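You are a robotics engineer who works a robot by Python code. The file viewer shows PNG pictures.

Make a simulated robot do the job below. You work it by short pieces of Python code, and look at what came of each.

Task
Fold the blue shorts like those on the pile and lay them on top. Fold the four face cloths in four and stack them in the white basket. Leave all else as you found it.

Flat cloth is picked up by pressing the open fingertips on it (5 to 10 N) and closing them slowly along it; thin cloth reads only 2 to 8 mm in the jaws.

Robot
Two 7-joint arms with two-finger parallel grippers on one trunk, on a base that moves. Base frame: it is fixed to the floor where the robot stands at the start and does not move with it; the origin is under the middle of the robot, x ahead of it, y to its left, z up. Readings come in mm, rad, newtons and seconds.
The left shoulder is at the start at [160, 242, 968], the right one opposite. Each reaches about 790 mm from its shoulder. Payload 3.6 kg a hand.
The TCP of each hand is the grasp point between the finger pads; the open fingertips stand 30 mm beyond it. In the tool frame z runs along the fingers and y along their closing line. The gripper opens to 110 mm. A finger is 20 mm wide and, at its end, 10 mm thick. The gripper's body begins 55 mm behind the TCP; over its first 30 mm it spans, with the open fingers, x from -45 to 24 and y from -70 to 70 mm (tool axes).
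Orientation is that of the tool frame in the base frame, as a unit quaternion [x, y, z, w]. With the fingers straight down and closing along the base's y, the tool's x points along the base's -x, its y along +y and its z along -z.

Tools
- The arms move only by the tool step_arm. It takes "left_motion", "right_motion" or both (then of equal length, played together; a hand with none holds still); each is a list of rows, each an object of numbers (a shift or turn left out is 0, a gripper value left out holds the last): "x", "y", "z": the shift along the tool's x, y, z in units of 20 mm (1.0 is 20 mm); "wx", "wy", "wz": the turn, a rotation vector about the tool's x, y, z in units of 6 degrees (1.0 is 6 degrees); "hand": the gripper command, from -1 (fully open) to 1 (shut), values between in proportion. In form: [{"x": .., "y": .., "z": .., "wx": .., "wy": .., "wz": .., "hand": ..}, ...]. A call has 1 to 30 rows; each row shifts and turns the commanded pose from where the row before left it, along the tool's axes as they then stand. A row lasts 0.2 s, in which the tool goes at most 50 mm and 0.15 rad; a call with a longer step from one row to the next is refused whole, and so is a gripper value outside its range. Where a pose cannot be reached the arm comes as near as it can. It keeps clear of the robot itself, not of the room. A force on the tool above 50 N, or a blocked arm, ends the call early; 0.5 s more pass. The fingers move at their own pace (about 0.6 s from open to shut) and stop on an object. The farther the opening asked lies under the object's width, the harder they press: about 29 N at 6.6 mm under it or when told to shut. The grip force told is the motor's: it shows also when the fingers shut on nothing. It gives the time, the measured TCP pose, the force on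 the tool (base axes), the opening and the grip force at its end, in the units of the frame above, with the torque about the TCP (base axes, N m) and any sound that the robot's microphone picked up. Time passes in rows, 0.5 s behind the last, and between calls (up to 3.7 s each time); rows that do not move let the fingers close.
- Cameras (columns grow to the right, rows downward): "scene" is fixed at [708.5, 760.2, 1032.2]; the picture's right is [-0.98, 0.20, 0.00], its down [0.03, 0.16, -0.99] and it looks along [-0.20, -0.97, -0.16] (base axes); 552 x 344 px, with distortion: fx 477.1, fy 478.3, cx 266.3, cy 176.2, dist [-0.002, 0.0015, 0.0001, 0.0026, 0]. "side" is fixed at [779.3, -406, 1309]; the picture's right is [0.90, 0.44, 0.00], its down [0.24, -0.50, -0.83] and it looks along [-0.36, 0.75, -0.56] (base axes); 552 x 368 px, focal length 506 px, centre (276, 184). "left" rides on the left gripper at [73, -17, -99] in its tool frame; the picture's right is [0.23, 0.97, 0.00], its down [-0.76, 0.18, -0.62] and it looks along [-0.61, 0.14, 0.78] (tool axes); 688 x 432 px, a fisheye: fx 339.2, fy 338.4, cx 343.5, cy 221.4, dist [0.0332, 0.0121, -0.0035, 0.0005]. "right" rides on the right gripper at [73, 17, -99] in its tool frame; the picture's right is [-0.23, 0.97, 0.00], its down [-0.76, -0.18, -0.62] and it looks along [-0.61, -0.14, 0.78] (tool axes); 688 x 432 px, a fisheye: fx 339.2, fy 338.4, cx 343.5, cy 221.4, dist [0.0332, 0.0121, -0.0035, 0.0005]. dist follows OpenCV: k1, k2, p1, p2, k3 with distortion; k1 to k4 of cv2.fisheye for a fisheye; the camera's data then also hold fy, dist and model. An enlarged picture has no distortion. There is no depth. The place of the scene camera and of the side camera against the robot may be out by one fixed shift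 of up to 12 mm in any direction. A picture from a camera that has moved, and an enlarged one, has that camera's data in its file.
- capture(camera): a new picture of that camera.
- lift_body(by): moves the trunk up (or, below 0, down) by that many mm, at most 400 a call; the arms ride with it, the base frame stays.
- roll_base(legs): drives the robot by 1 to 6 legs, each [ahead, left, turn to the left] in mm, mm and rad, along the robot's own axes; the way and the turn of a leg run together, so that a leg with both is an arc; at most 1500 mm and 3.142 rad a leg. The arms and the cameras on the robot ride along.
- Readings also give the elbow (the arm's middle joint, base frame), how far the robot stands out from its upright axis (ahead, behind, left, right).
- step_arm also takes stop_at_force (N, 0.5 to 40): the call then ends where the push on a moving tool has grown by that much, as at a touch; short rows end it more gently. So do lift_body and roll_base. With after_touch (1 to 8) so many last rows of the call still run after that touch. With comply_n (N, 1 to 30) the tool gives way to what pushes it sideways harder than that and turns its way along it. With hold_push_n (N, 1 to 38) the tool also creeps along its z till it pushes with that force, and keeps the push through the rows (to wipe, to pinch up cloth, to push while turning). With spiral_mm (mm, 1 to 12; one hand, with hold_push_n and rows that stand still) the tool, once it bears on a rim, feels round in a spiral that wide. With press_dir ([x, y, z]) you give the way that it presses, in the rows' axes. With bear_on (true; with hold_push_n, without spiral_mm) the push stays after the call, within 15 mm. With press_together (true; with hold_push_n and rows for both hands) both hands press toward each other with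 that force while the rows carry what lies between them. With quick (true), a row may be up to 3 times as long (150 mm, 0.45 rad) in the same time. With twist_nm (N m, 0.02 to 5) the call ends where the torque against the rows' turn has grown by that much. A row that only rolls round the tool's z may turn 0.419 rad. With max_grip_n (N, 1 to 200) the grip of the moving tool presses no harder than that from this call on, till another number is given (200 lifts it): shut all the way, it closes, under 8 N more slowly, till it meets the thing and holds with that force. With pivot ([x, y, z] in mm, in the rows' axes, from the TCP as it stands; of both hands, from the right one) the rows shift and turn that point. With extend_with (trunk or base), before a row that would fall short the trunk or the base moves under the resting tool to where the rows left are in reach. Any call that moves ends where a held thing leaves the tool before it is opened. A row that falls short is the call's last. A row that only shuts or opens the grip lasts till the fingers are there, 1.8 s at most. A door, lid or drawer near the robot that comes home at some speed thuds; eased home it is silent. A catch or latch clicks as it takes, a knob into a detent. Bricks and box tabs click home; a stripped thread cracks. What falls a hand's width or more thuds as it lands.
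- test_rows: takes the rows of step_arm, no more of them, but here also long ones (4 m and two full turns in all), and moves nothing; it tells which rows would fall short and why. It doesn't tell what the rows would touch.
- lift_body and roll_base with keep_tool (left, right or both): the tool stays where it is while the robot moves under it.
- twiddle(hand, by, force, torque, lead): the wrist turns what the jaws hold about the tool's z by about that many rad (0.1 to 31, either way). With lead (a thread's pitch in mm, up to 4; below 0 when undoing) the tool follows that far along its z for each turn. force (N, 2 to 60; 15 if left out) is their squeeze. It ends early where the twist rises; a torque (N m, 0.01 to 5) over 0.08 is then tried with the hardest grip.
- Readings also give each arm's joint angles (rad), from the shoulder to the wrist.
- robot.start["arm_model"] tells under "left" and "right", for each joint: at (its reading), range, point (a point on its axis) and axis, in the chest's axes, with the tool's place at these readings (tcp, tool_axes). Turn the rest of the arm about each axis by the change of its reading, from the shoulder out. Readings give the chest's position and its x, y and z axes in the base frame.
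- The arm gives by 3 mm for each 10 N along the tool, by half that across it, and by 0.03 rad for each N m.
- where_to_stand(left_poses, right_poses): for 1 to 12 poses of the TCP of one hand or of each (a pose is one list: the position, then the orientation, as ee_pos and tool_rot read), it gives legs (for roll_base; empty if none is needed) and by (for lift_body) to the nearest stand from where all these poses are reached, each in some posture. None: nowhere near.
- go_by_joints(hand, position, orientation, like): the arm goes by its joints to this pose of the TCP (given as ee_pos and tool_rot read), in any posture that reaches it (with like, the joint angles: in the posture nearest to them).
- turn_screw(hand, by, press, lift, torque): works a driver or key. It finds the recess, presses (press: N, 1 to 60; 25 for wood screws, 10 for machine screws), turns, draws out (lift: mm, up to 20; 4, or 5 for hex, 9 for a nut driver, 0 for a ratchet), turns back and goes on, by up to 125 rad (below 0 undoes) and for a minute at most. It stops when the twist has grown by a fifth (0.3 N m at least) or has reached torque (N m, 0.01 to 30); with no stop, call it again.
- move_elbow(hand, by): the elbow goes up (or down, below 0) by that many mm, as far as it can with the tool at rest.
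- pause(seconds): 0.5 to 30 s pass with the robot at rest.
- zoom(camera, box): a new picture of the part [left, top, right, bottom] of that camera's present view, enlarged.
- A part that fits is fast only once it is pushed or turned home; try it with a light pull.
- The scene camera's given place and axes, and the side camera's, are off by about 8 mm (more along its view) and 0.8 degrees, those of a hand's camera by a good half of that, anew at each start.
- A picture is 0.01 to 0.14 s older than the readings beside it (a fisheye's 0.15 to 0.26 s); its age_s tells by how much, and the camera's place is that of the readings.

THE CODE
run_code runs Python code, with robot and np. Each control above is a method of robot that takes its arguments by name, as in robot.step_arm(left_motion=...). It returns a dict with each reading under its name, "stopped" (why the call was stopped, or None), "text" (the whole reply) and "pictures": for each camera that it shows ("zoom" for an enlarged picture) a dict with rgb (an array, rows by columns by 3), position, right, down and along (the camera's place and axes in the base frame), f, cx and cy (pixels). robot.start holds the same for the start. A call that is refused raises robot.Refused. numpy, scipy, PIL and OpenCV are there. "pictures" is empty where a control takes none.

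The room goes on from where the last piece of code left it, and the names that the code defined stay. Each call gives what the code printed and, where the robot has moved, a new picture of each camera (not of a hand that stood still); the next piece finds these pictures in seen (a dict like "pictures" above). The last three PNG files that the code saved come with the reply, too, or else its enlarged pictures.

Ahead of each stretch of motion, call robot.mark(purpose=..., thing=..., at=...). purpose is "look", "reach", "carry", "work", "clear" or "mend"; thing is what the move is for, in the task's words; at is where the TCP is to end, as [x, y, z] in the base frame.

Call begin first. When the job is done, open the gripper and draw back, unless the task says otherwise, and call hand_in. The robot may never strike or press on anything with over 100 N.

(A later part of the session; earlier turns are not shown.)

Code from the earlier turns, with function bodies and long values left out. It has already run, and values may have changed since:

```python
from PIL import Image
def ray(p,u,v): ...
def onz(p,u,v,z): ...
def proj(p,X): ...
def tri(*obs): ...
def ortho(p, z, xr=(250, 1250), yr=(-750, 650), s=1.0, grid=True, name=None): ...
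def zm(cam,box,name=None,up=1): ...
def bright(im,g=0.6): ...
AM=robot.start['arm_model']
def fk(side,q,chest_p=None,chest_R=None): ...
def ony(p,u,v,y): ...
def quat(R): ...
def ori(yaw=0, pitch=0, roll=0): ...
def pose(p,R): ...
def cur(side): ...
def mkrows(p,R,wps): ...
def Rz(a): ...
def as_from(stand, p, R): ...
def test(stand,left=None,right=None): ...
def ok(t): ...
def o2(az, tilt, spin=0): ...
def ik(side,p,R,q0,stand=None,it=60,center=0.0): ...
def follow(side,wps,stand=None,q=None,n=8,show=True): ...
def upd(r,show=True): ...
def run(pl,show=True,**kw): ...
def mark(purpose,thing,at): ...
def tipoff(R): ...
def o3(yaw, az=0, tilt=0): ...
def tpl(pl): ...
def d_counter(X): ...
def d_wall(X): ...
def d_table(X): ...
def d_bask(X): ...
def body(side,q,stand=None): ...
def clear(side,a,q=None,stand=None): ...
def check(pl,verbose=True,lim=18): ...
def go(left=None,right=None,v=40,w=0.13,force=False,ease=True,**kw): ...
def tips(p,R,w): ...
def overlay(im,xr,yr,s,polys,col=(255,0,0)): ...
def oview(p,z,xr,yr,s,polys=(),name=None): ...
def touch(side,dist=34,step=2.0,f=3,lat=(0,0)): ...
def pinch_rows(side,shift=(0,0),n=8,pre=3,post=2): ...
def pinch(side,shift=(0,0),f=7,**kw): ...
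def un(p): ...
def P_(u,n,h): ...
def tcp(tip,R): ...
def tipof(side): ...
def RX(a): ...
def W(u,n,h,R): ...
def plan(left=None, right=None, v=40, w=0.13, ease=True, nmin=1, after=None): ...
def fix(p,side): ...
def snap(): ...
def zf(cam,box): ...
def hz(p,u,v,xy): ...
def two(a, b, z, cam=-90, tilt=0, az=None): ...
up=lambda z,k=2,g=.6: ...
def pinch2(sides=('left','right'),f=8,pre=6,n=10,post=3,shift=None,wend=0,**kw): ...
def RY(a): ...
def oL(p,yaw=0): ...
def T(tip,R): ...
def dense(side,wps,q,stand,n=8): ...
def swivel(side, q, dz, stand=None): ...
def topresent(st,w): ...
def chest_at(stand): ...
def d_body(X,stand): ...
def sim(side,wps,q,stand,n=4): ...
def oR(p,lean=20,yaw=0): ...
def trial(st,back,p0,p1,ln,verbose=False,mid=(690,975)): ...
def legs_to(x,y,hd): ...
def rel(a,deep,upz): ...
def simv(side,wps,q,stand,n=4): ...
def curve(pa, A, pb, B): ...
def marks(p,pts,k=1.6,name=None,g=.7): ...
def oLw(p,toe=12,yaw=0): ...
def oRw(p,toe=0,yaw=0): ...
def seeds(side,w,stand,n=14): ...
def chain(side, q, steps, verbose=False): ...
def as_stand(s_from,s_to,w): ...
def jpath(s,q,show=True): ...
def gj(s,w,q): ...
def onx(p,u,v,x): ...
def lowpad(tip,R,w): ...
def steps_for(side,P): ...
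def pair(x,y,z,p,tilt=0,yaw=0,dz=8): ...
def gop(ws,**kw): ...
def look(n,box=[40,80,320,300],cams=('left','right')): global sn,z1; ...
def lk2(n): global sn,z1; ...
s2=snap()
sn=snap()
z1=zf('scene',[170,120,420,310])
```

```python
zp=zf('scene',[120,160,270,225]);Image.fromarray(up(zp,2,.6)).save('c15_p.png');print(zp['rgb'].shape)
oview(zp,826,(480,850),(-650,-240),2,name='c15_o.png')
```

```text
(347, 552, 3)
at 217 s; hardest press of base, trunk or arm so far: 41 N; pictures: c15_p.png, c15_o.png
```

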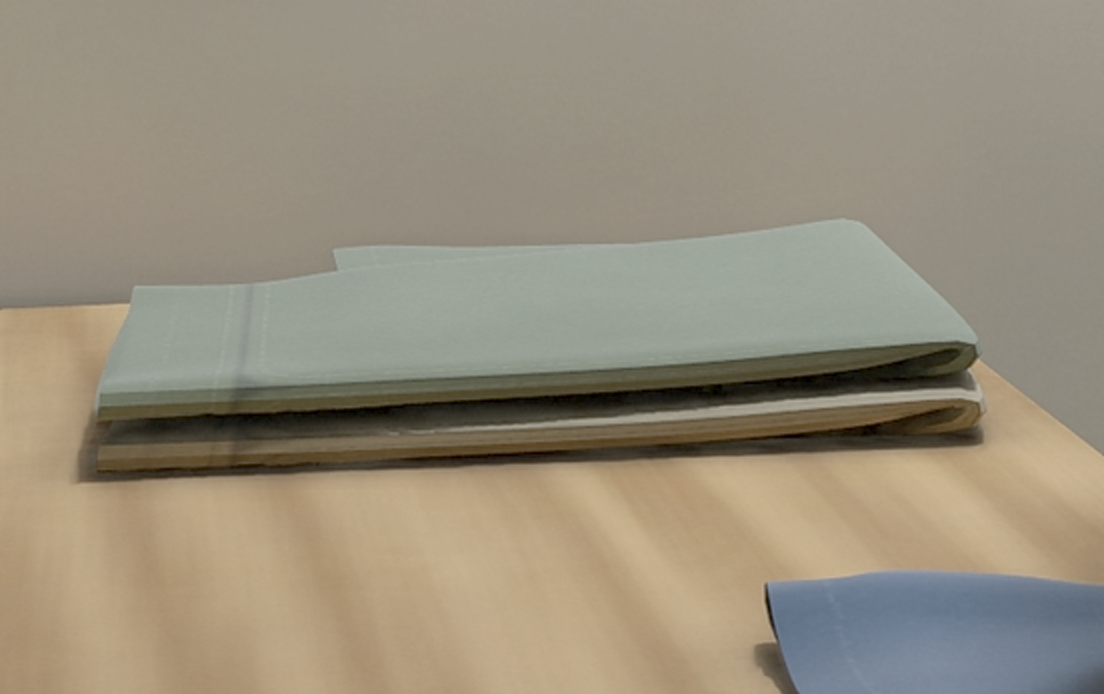

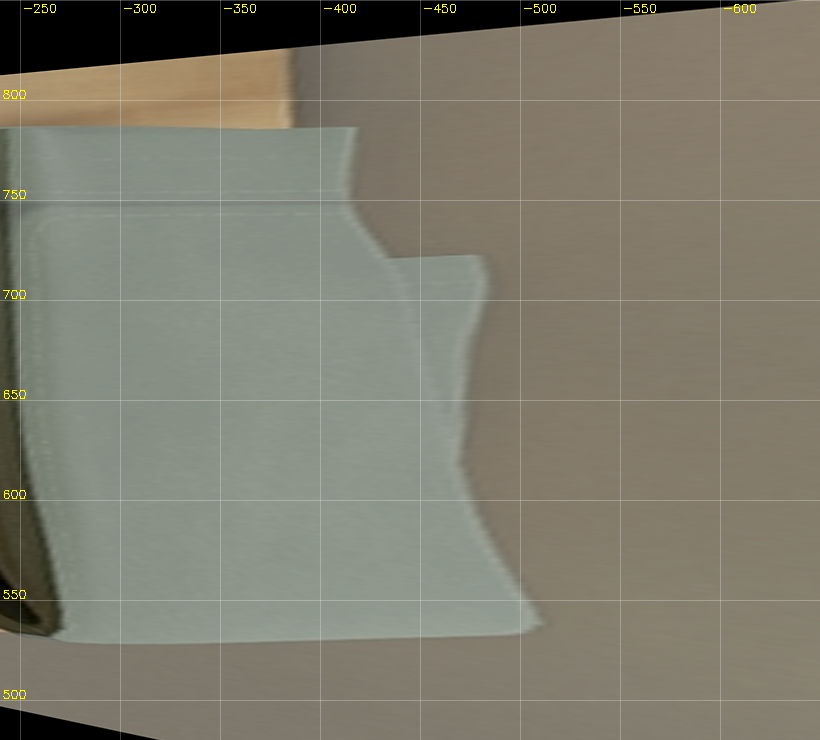

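```python
mark('work','blue shorts',[608,148,875])
gop([pair(582,144,1000,15,yaw=2,dz=0),pair(610,148,912,5,yaw=3.5,dz=0),pair(608,148,850,-3,yaw=3.5,dz=0)],v=28)
sn=snap();z1=zf('scene',[190,170,430,320]);Image.fromarray(up(z1,2,.5)).save('c16_s.png')
z2=zf('side',[120,160,400,368]);Image.fromarray(up(z2,1.6,.7)).save('c16_d.png')
```

```text
left clear {} elbow end [ 402.  438. 1128.] zmin 1128.0 q [ 1.14  0.36 -1.39  1.19  1.73 -1.53 -0.28] ikerr 0 
right clear {} elbow end [ 387. -117. 1084.] zmin 1082.0 q [ 0.95  0.03 -0.89  0.95  1.4  -1.84 -0.39] ikerr 0 
11 rows: every row is in reach
left [605.  216.7 875.5] F [-0.1, -0.1, -0.3] w 7.0 g 10.0 elb [ 402.  437. 1129.] q [ 1.14  0.36 -1.39  1.19  1.73 -1.53 -0.27]
right [613.7  78.7 876. ] F [-0.3, 0.0, -0.2] w 7.0 g 10.0 elb [ 389. -118. 1086.] q [ 0.96  0.04 -0.91  0.95  1.42 -1.83 -0.39]
base [85.6, 113.1, -0.0] chest [117.6, 111.4, 1273.8] t 219.5
  > left joints allow a turn about the tool's z of: [2.618, -3.316]
  > right joints allow a turn about the tool's z of: [3.491, -2.618]
  > hardest press of base, trunk or arm so far: 41 N
  > stops so far: 1
at 219 s; hardest press of base, trunk or arm so far: 41 N; pictures: scene, right, left, side, c16_s.png, c16_d.png
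```

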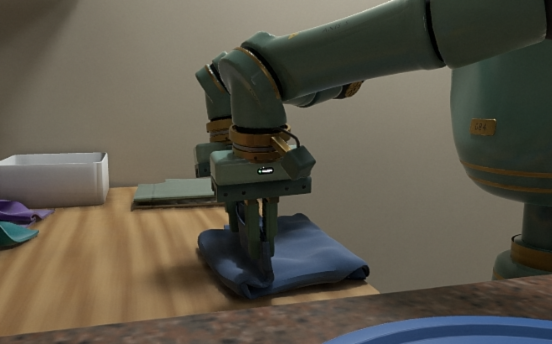

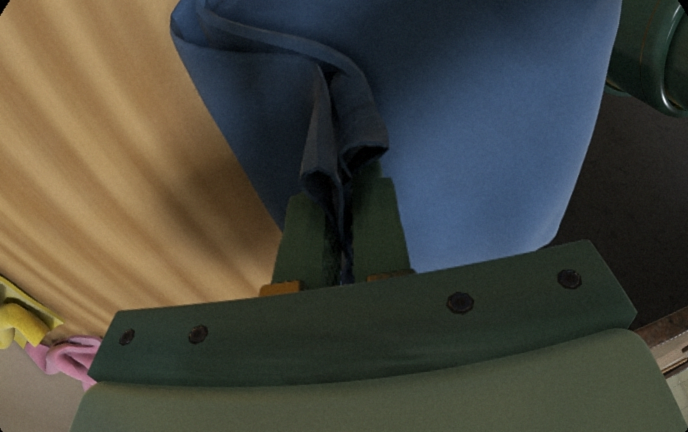

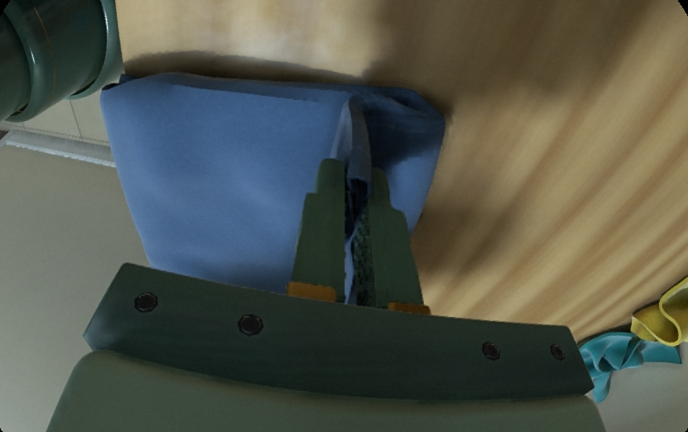

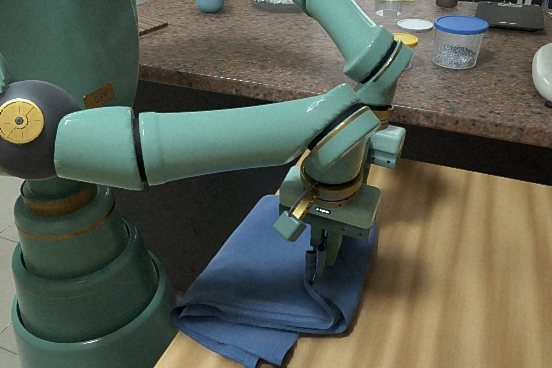

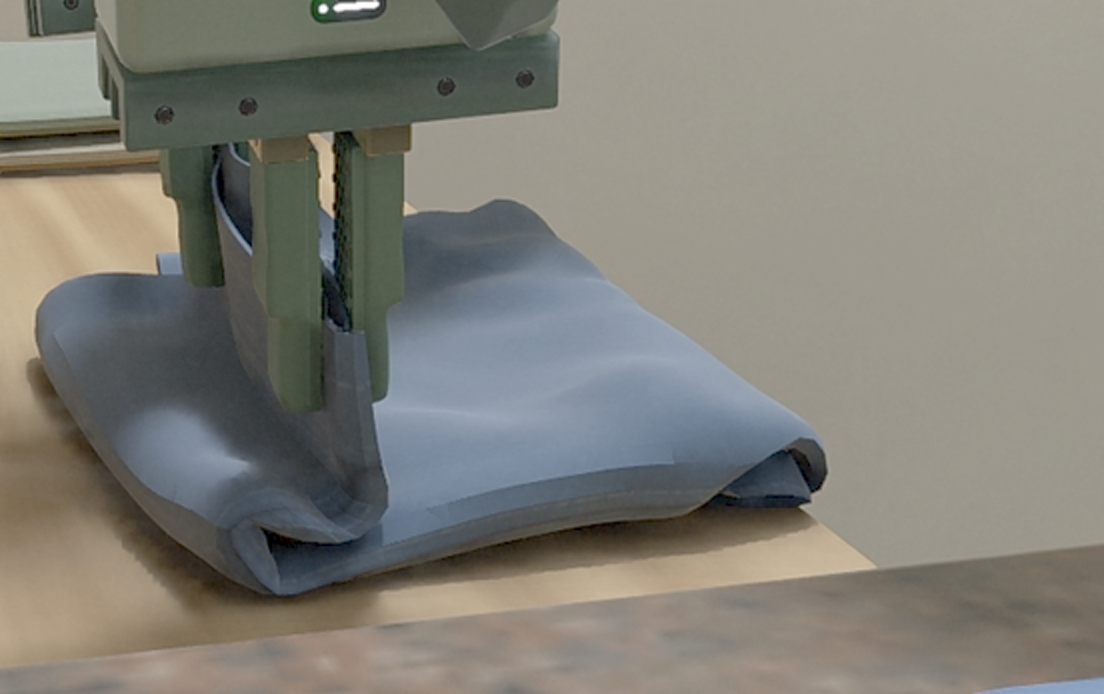

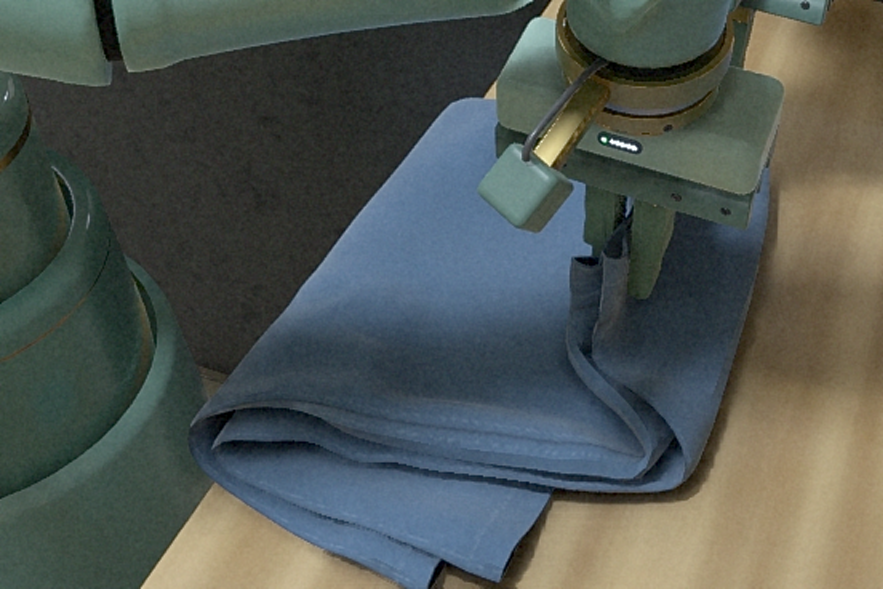

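```python
mark('mend','blue shorts',[415,135,1030])
gop([pair(598,147,930,0,yaw=3,dz=0),pair(530,142,1020,3,yaw=3,dz=0),pair(445,137,1040,5,yaw=3,dz=0),pair(418,135,1005,5,yaw=3,dz=0)],v=28)
sn=snap();z1=zf('scene',[210,130,480,330]);Image.fromarray(up(z1,2,.5)).save('c17_s.png')
z2=zf('side',[90,160,370,368]);Image.fromarray(up(z2,1.6,.7)).save('c17_d.png')
```

```text
left clear {} elbow end [ 390.  526. 1207.] zmin 1135.0 q [ 1.39  0.68 -1.52  2.34  1.78 -1.77  0.68] ikerr 0 
right clear {} elbow end [ 382. -235. 1108.] zmin 1088.0 q [ 1.02  0.43 -1.14  2.23  1.92 -2.3   0.76] ikerr 0 
13 rows: every row is in reach
left [ 411.5  205.  1030.7] F [0.1, -1.1, -0.6] w 7.0 g 10.2 elb [ 389.  527. 1209.] q [ 1.4   0.68 -1.53  2.35  1.78 -1.75  0.68]
right [ 418.6   65.8 1029.8] F [0.1, 1.0, -0.5] w 7.0 g 9.7 elb [ 383. -236. 1110.] q [ 1.03  0.43 -1.16  2.23  1.92 -2.28  0.78]
base [85.6, 113.1, -0.0] chest [117.5, 111.4, 1273.9] t 222.6
  > left joints allow a turn about the tool's z of: [3.84, -2.269]
  > right joints allow a turn about the tool's z of: [2.269, -4.014]
  > hardest press of base, trunk or arm so far: 41 N
  > stops so far: 1
at 224 s; hardest press of base, trunk or arm so far: 41 N; pictures: scene, right, left, side, c17_s.png, c17_d.png
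```

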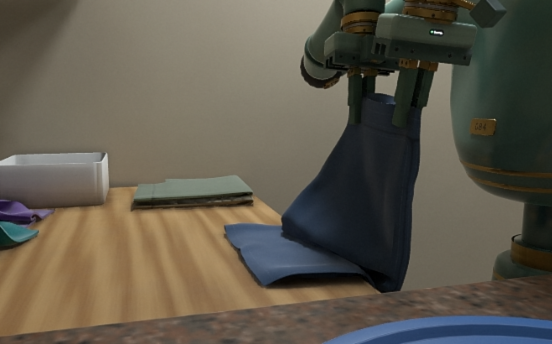

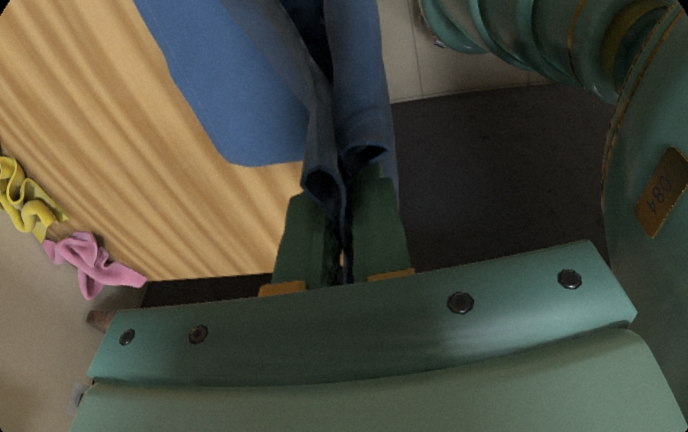

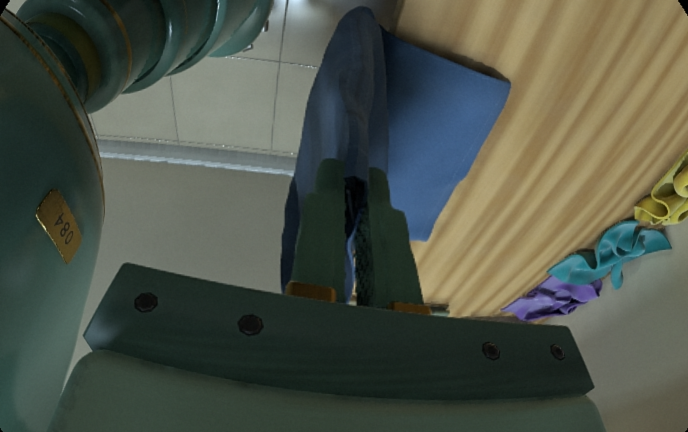

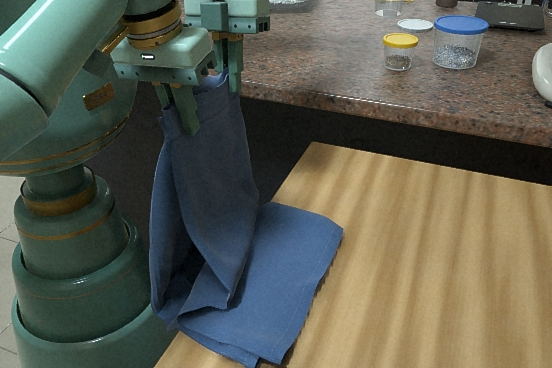

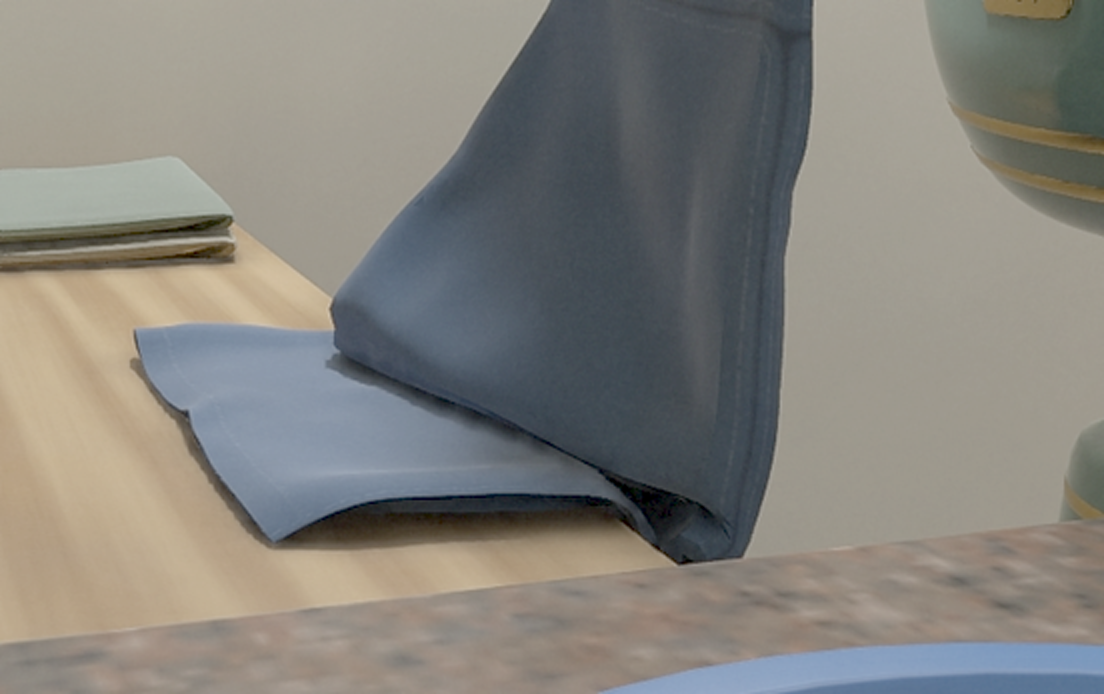

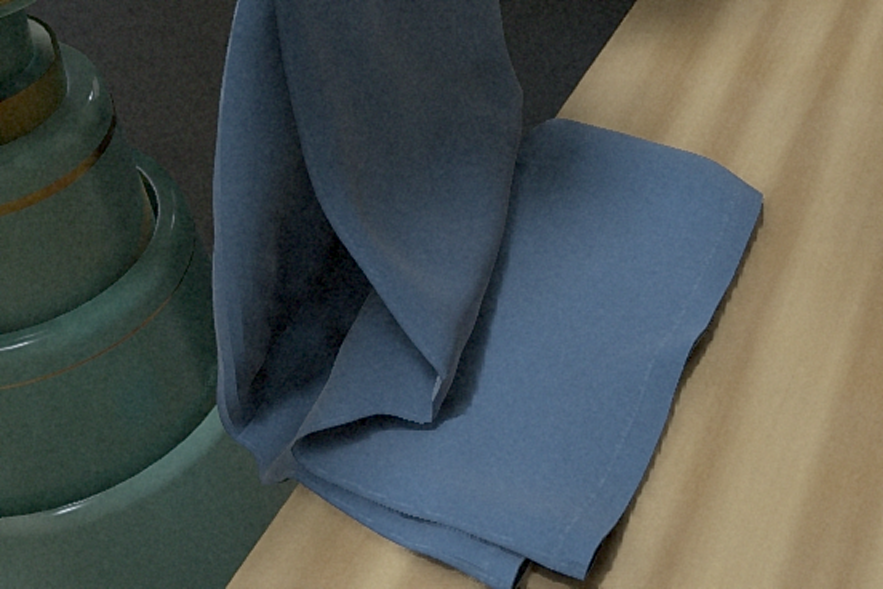

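```python
print(np.round(AM['right']['range'],2))
mark('mend','blue shorts',[370,135,1090])
ws=[pair(405,135,1088,0,yaw=3,dz=4),pair(362,135,1068,-8,yaw=3,dz=4)]
pl=plan([w[0] for w in ws],[w[1] for w in ws],25);print(check(pl))
```

```text
[[-1.15  2.97]
 [-0.4   2.57]
 [-2.57  2.57]
 [ 0.03  2.51]
 [-2.86  2.86]
 [-2.86  2.86]
 [-3.    3.  ]]
left clear {} elbow end [ 396.  527. 1255.] zmin 1216.0 q [ 1.57  0.68 -1.47  2.39  2.2  -1.74  0.74] ikerr 0 
right clear {} elbow end [ 416. -235. 1175.] zmin 1120.0 q [ 1.28  0.43 -1.18  2.27  2.34 -2.2   0.95] ikerr 0 
7 rows: every row is in reach
True
at 224 s; hardest press of base, trunk or arm so far: 41 N; pictures: scene, side
```

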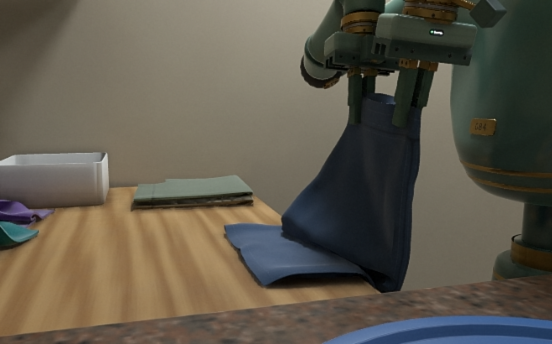

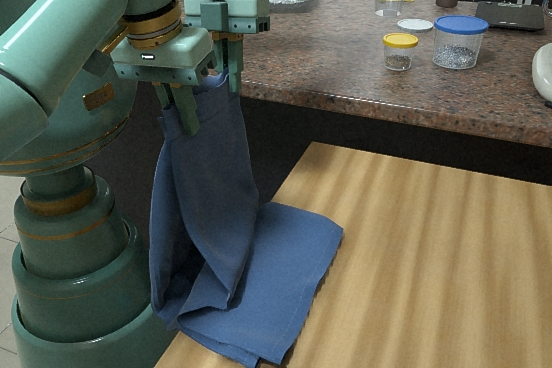

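```python
run(pl)
def lk3(n):
    global sn,z1,z2
    sn=snap();z1=zf('scene',[210,130,480,330]);Image.fromarray(up(z1,1.6,.5)).save(n+'_s.png')
    z2=zf('side',[90,160,370,368]);Image.fromarray(up(z2,1.6,.7)).save(n+'_d.png')
lk3('c18')
```

```text
left [ 361.6  203.7 1091.5] F [0.4, -2.2, -0.3] w 7.0 g 10.4 elb [ 397.  526. 1254.] q [ 1.57  0.68 -1.47  2.4   2.2  -1.75  0.75]
right [ 368.5   65.6 1095.4] F [-0.1, 2.1, -1.7] w 7.0 g 9.7 elb [ 416. -235. 1176.] q [ 1.28  0.43 -1.18  2.28  2.33 -2.2   0.95]
base [85.6, 113.1, -0.0] chest [117.3, 111.2, 1274.0] t 225.8
  > left joints allow a turn about the tool's z of: [4.363, -3.316]
  > right joints allow a turn about the tool's z of: [3.491, -4.363]
  > hardest press of base, trunk or arm so far: 41 N
  > stops so far: 1
at 227 s; hardest press of base, trunk or arm so far: 41 N; pictures: scene, right, left, side, c18_s.png, c18_d.png
```

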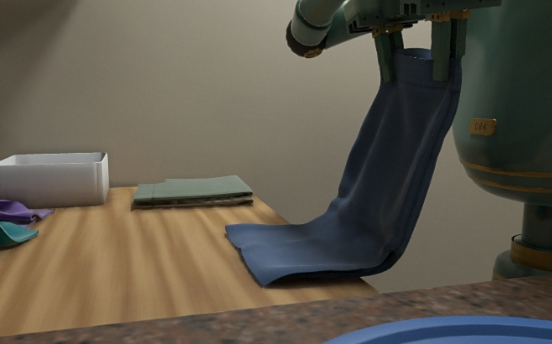

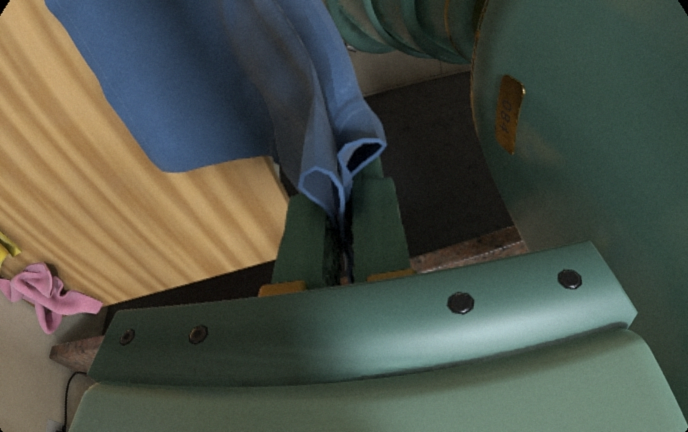

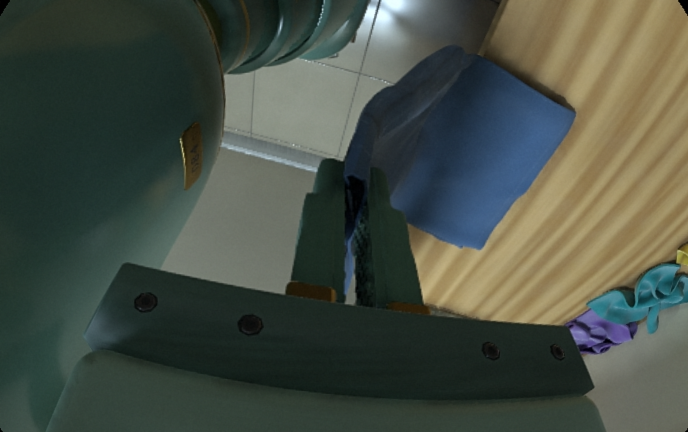

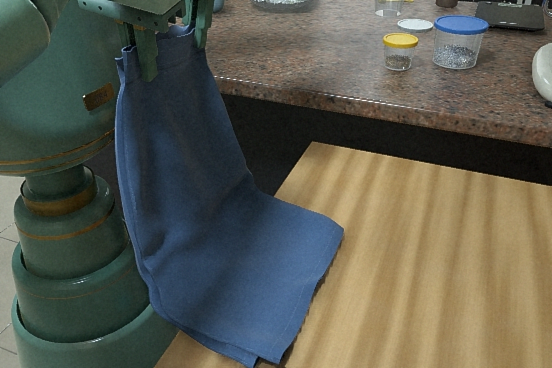

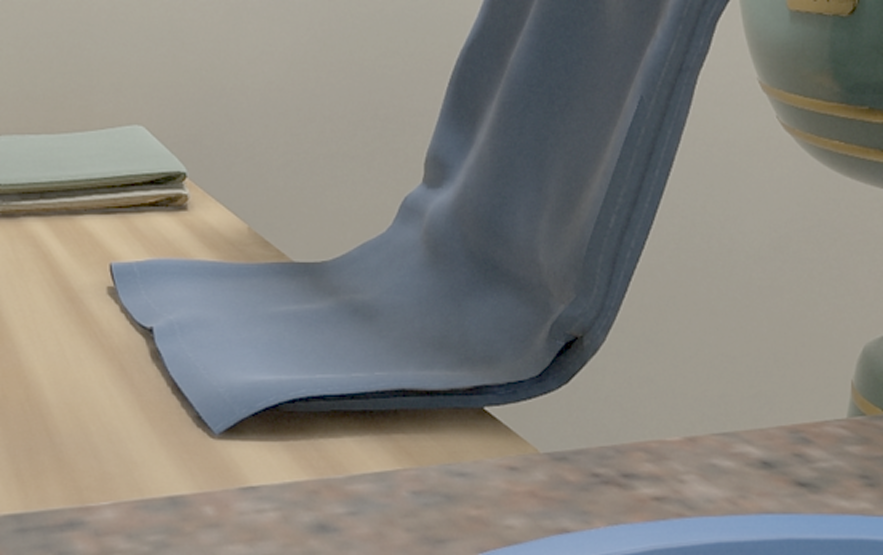

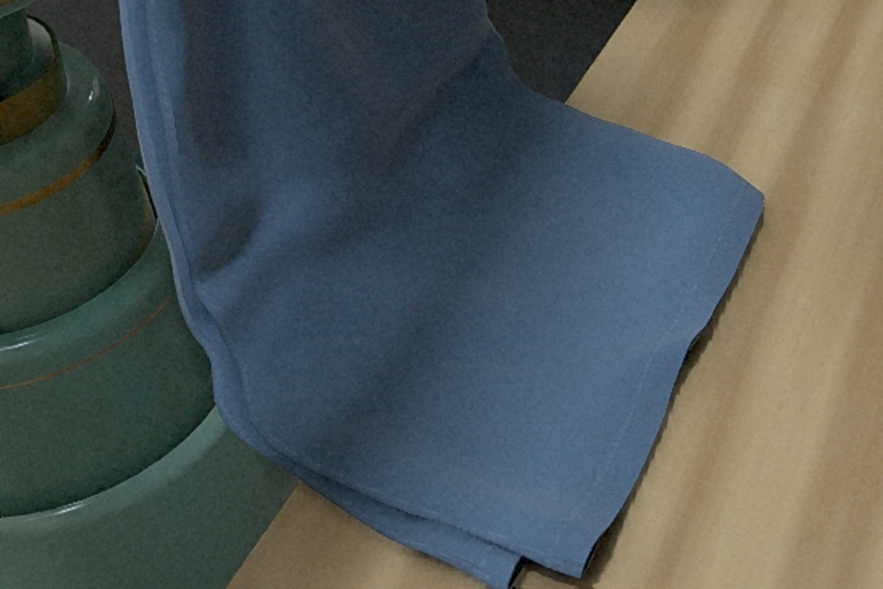

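```python
mark('work','blue shorts',[400,135,1015])
gop([pair(368,135,1025,-7,yaw=3,dz=2),pair(400,135,990,-3,yaw=3,dz=0)],v=20)
lk3('c19')
```

```text
left clear {} elbow end [ 386.  527. 1197.] zmin 1197.0 q [ 1.35  0.68 -1.52  2.29  1.87 -1.73  0.61] ikerr 0 
right clear {} elbow end [ 379. -236. 1104.] zmin 1104.0 q [ 1.    0.43 -1.16  2.17  2.   -2.25  0.74] ikerr 0 
6 rows: every row is in reach
left [ 397.9  205.1 1014.8] F [0.3, -1.5, -0.9] w 7.0 g 10.2 elb [ 387.  527. 1198.] q [ 1.36  0.68 -1.53  2.29  1.88 -1.72  0.61]
right [ 405.3   65.7 1014.8] F [-0.3, 1.3, -0.7] w 7.0 g 9.8 elb [ 380. -236. 1106.] q [ 1.02  0.43 -1.17  2.17  2.01 -2.24  0.74]
base [85.6, 113.1, -0.0] chest [117.5, 111.6, 1273.5] t 228.1
  > left joints allow a turn about the tool's z of: [4.014, -2.443]
  > right joints allow a turn about the tool's z of: [2.443, -4.014]
  > hardest press of base, trunk or arm so far: 41 N
  > stops so far: 1
at 229 s; hardest press of base, trunk or arm so far: 41 N; pictures: scene, right, left, side, c19_s.png, c19_d.png
```

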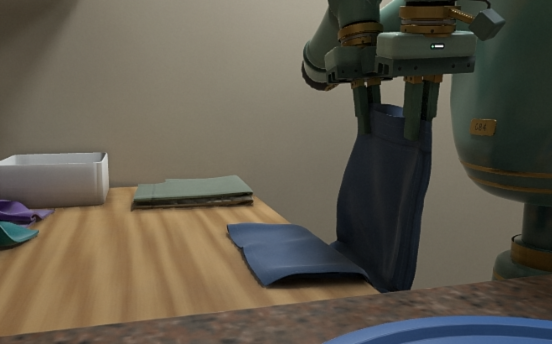

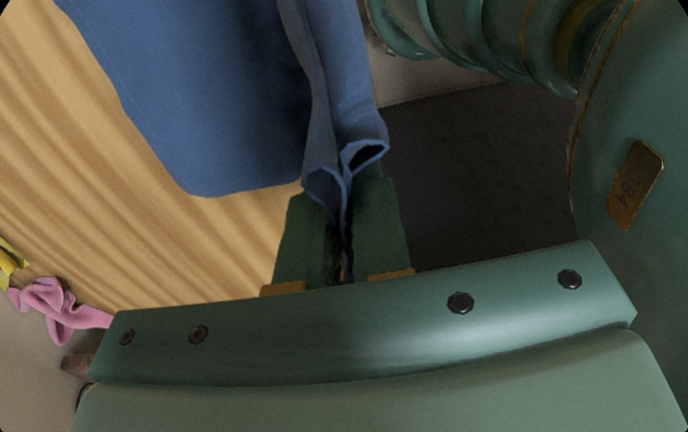

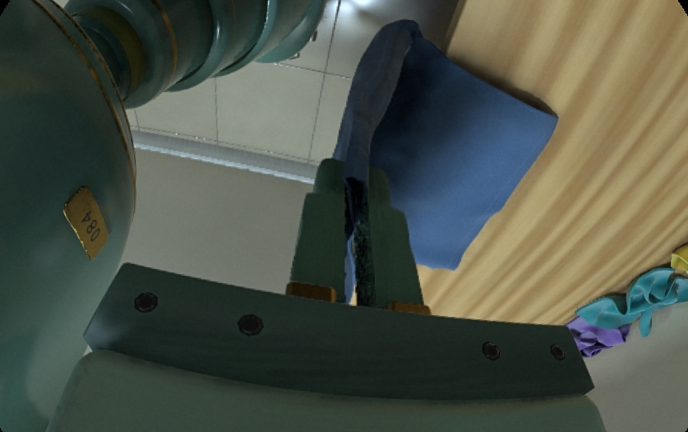

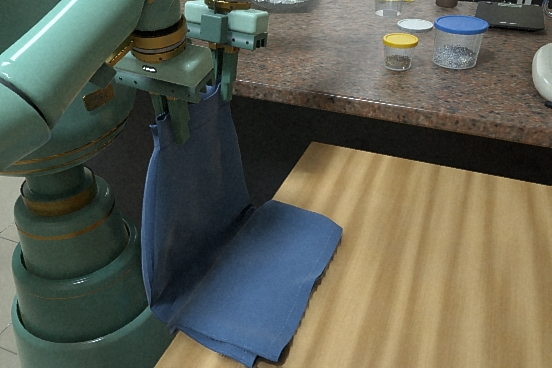

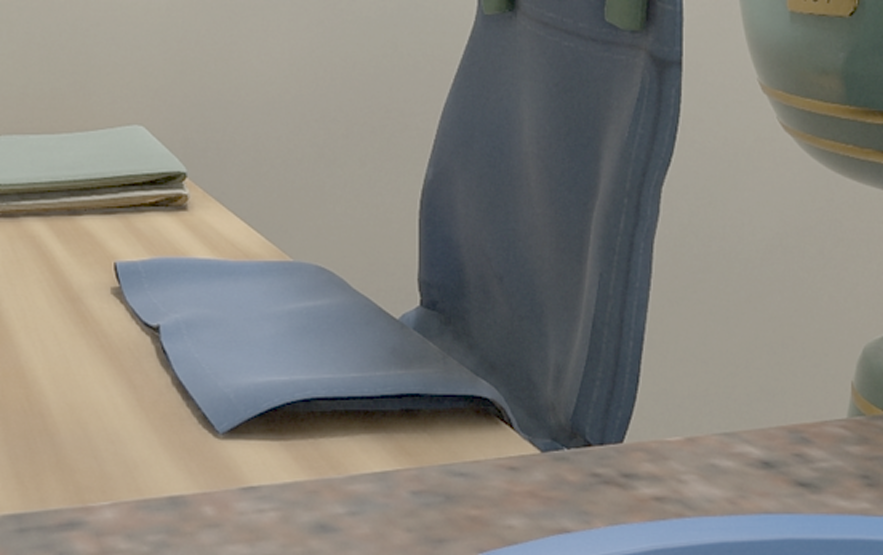

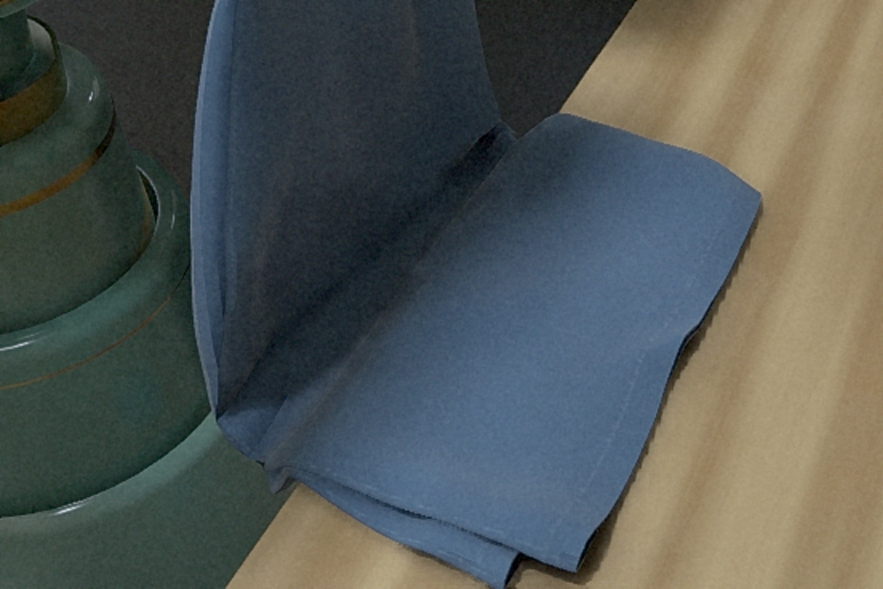

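```python
mark('work','blue shorts',[605,148,876])
gop([pair(480,140,985,5,yaw=3,dz=0),pair(560,145,942,5,yaw=3.5,dz=0),pair(598,148,882,0,yaw=3.5,dz=0),pair(606,148,852,-3,yaw=3.5,dz=0)],v=22)
lk3('c20')
```

```text
left clear {} elbow end [ 402.  440. 1130.] zmin 1130.0 q [ 1.14  0.37 -1.4   1.2   1.74 -1.53 -0.27] ikerr 0 
right clear {} elbow end [ 386. -118. 1082.] zmin 1075.0 q [ 0.94  0.03 -0.88  0.97  1.4  -1.86 -0.37] ikerr 0 
14 rows: every row is in reach
left [603.5 217.9 878.7] F [0.0, 0.1, -0.3] w 7.0 g 10.3 elb [ 402.  441. 1132.] q [ 1.15  0.38 -1.41  1.21  1.74 -1.52 -0.26]
right [612.1  78.4 879.4] F [-0.2, 0.0, -0.2] w 7.0 g 10.4 elb [ 386. -121. 1083.] q [ 0.94  0.04 -0.89  0.99  1.41 -1.86 -0.36]
base [85.6, 113.1, -0.0] chest [117.3, 111.4, 1274.2] t 232.4
  > left joints allow a turn about the tool's z of: [2.618, -3.316]
  > right joints allow a turn about the tool's z of: [3.491, -2.618]
  > hardest press of base, trunk or arm so far: 41 N
  > stops so far: 1
at 232 s; hardest press of base, trunk or arm so far: 41 N; pictures: scene, right, left, side, c20_s.png, c20_d.png
```

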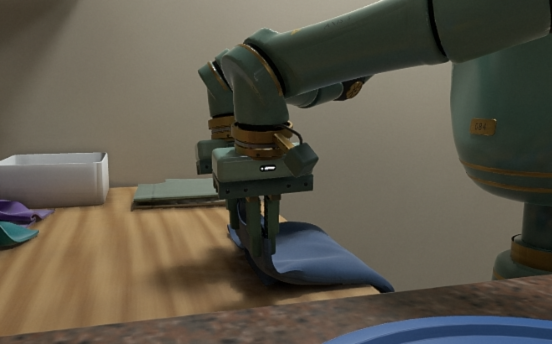

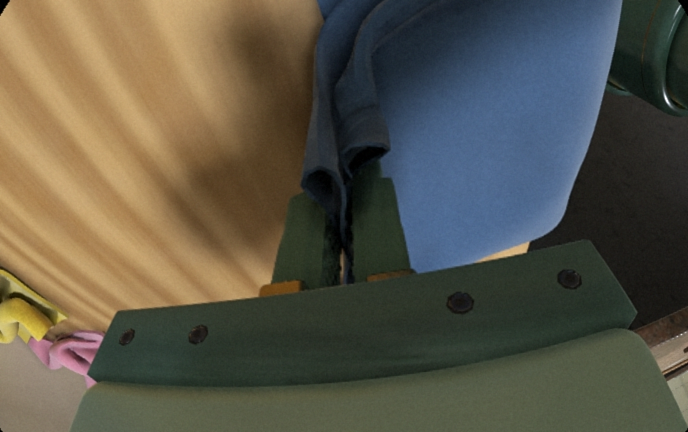

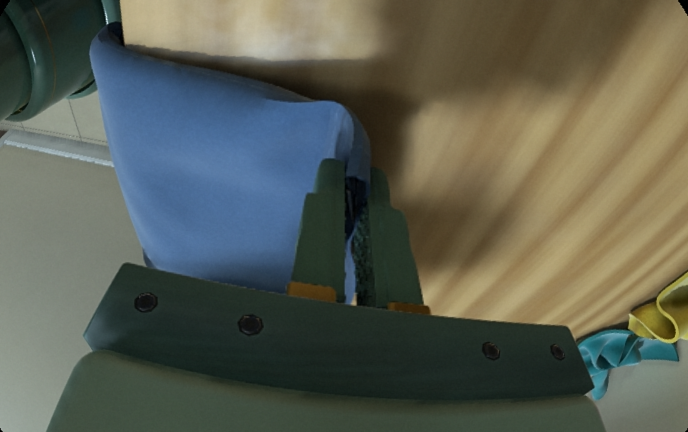

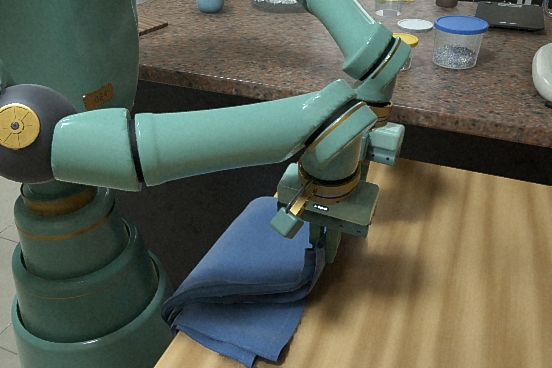

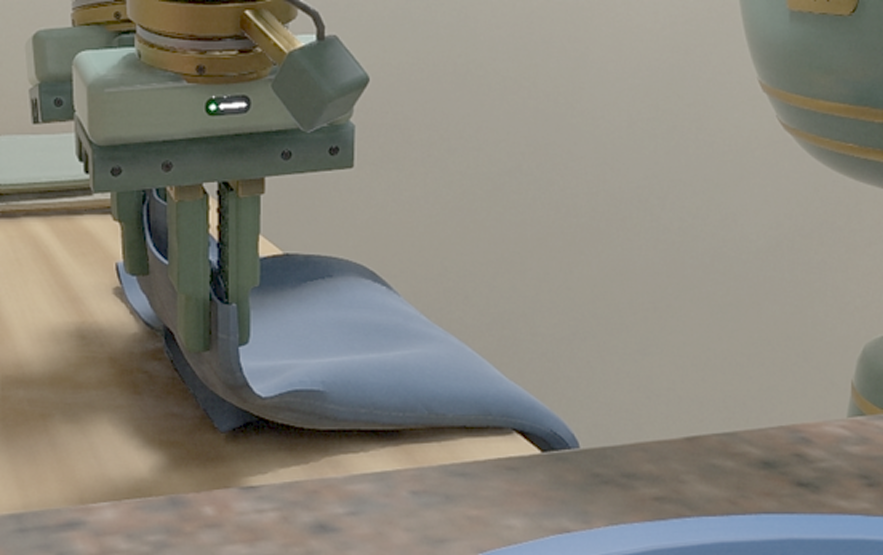

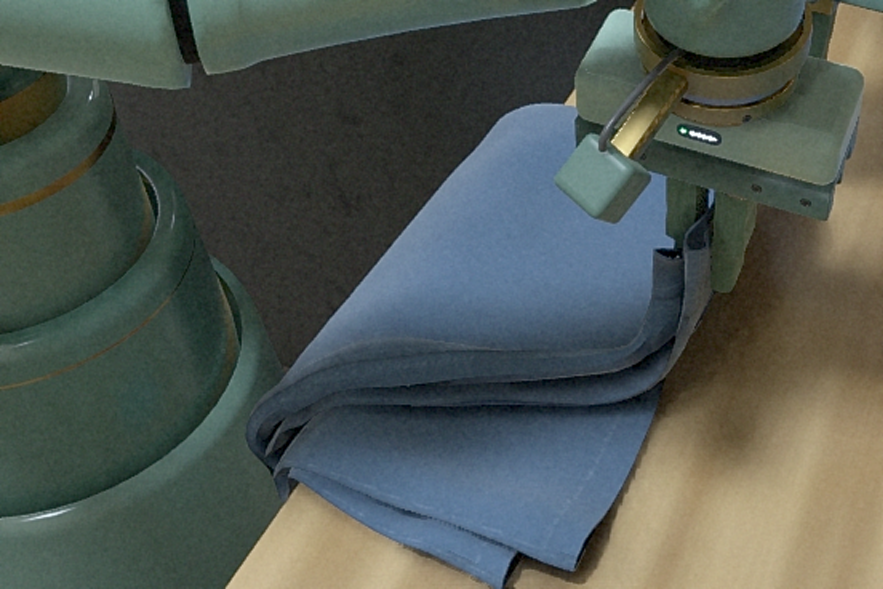

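```python
mark('clear','blue shorts',[640,148,930])
ws=[pair(628,148,851,6,yaw=3.5,dz=0)+(45,),pair(672,150,849,22,yaw=3.5,dz=0)+(45,),pair(655,150,905,32,yaw=3.5,dz=0)+(45,)]
go(left=[w[0]+(w[2],) for w in ws],right=[w[1]+(w[2],) for w in ws],v=18)
lk3('c21')
```

```text
left clear {} elbow end [ 382.  486. 1131.] zmin 1121.0 q [ 1.11  0.53 -1.43  1.63  0.98 -1.29  0.03] ikerr 0 
right clear {} elbow end [ 358. -175. 1056.] zmin 1056.0 q [ 0.82  0.22 -0.97  1.47  0.85 -1.48 -0.32] ikerr 0 
8 rows: every row is in reach
left [637.6 218.7 927. ] F [-0.3, 0.5, -0.1] w 45.1 g 0.2 elb [ 380.  486. 1127.] q [ 1.1   0.53 -1.41  1.63  0.98 -1.3   0.03]
right [647.2  78.5 926.5] F [0.2, -0.2, 0.2] w 45.1 g 0.0 elb [ 358. -175. 1055.] q [ 0.82  0.22 -0.96  1.47  0.86 -1.49 -0.32]
base [85.6, 113.1, -0.0] chest [117.5, 111.4, 1274.2] t 234.5
  > left joints allow a turn about the tool's z of: [3.665, -3.84]
  > right joints allow a turn about the tool's z of: [2.269, -3.491]
  > hardest press of base, trunk or arm so far: 41 N
  > stops so far: 1
at 234 s; hardest press of base, trunk or arm so far: 41 N; pictures: scene, right, left, side, c21_s.png, c21_d.png
```

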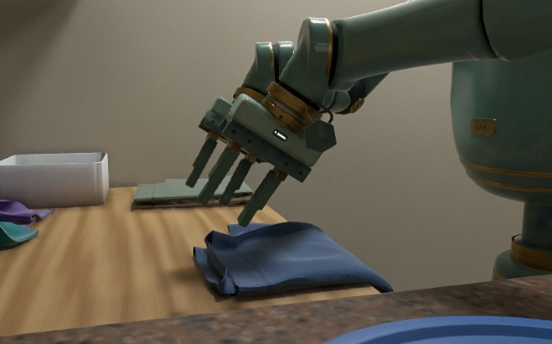

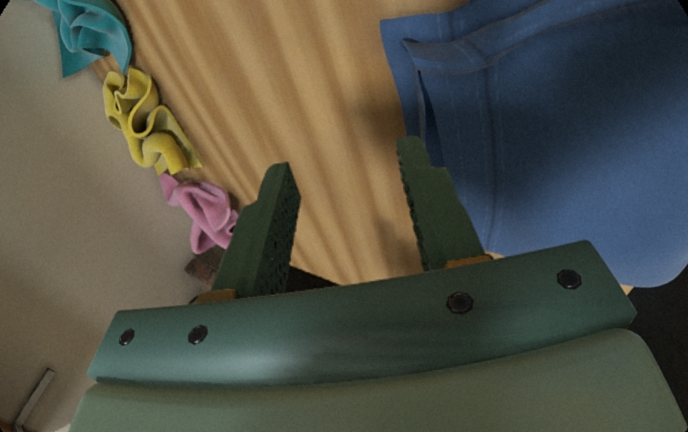

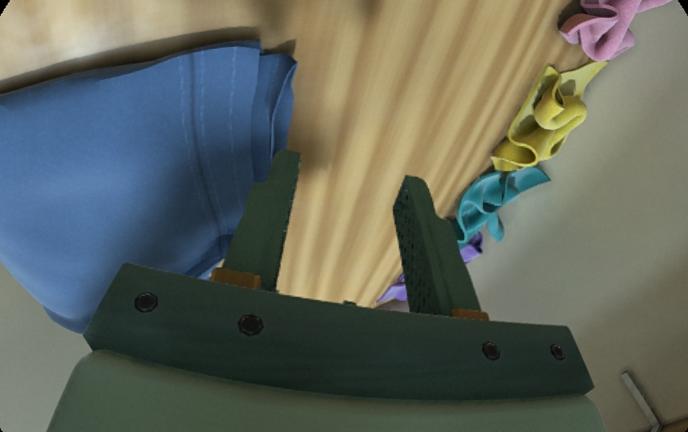

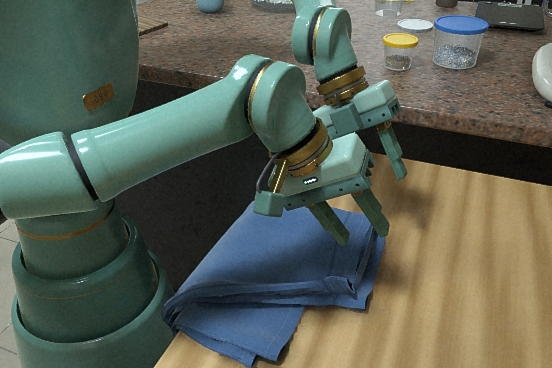

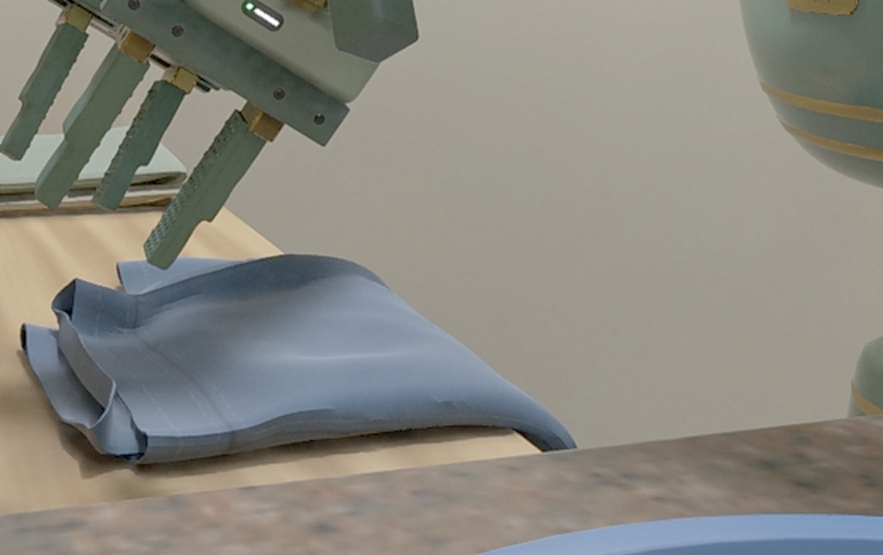

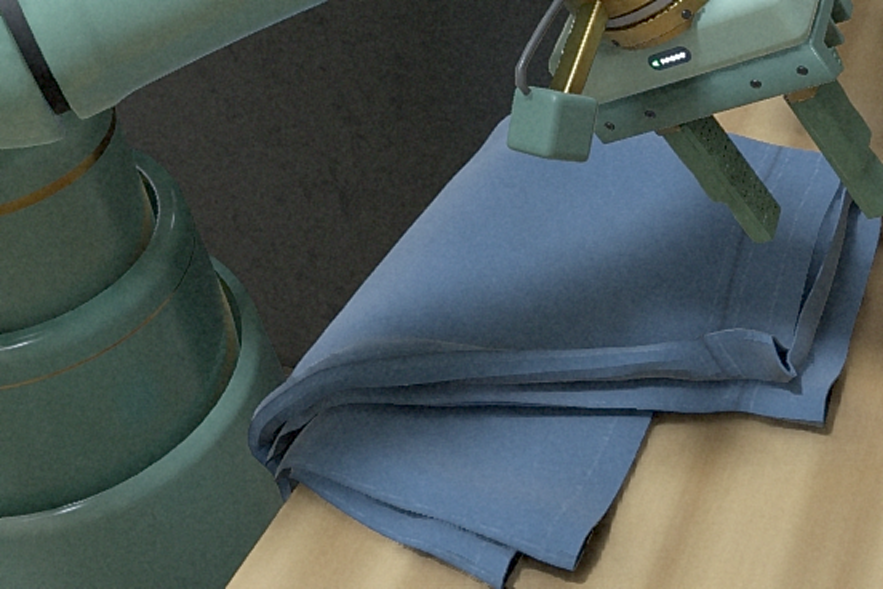

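```python
oview(sn['left'],815,(380,720),(-100,320),2,name='c22_l.png')
oview(sn['side'],815,(380,720),(-120,320),2,name='c22_d.png')
# nose, seam end from scene; outer end from side
for y in (215,230,245): print('seam nose',y,ony(z1,578/1.6,448/1.6,y).round())
for y in (-40,-55,-70): print('outer nose',y,ony(z2,250/1.6,430/1.6,y).round(),ony(z2,283/1.6,500/1.6,y).round())
```

```text
seam nose 215 [428. 215. 783.]
seam nose 230 [436. 230. 790.]
seam nose 245 [443. 245. 797.]
outer nose -40 [426. -40. 770.] [440. -40. 725.]
outer nose -55 [441. -55. 792.] [454. -55. 749.]
outer nose -70 [455. -70. 814.] [468. -70. 773.]
at 234 s; hardest press of base, trunk or arm so far: 41 N; pictures: c22_l.png, c22_d.png
```

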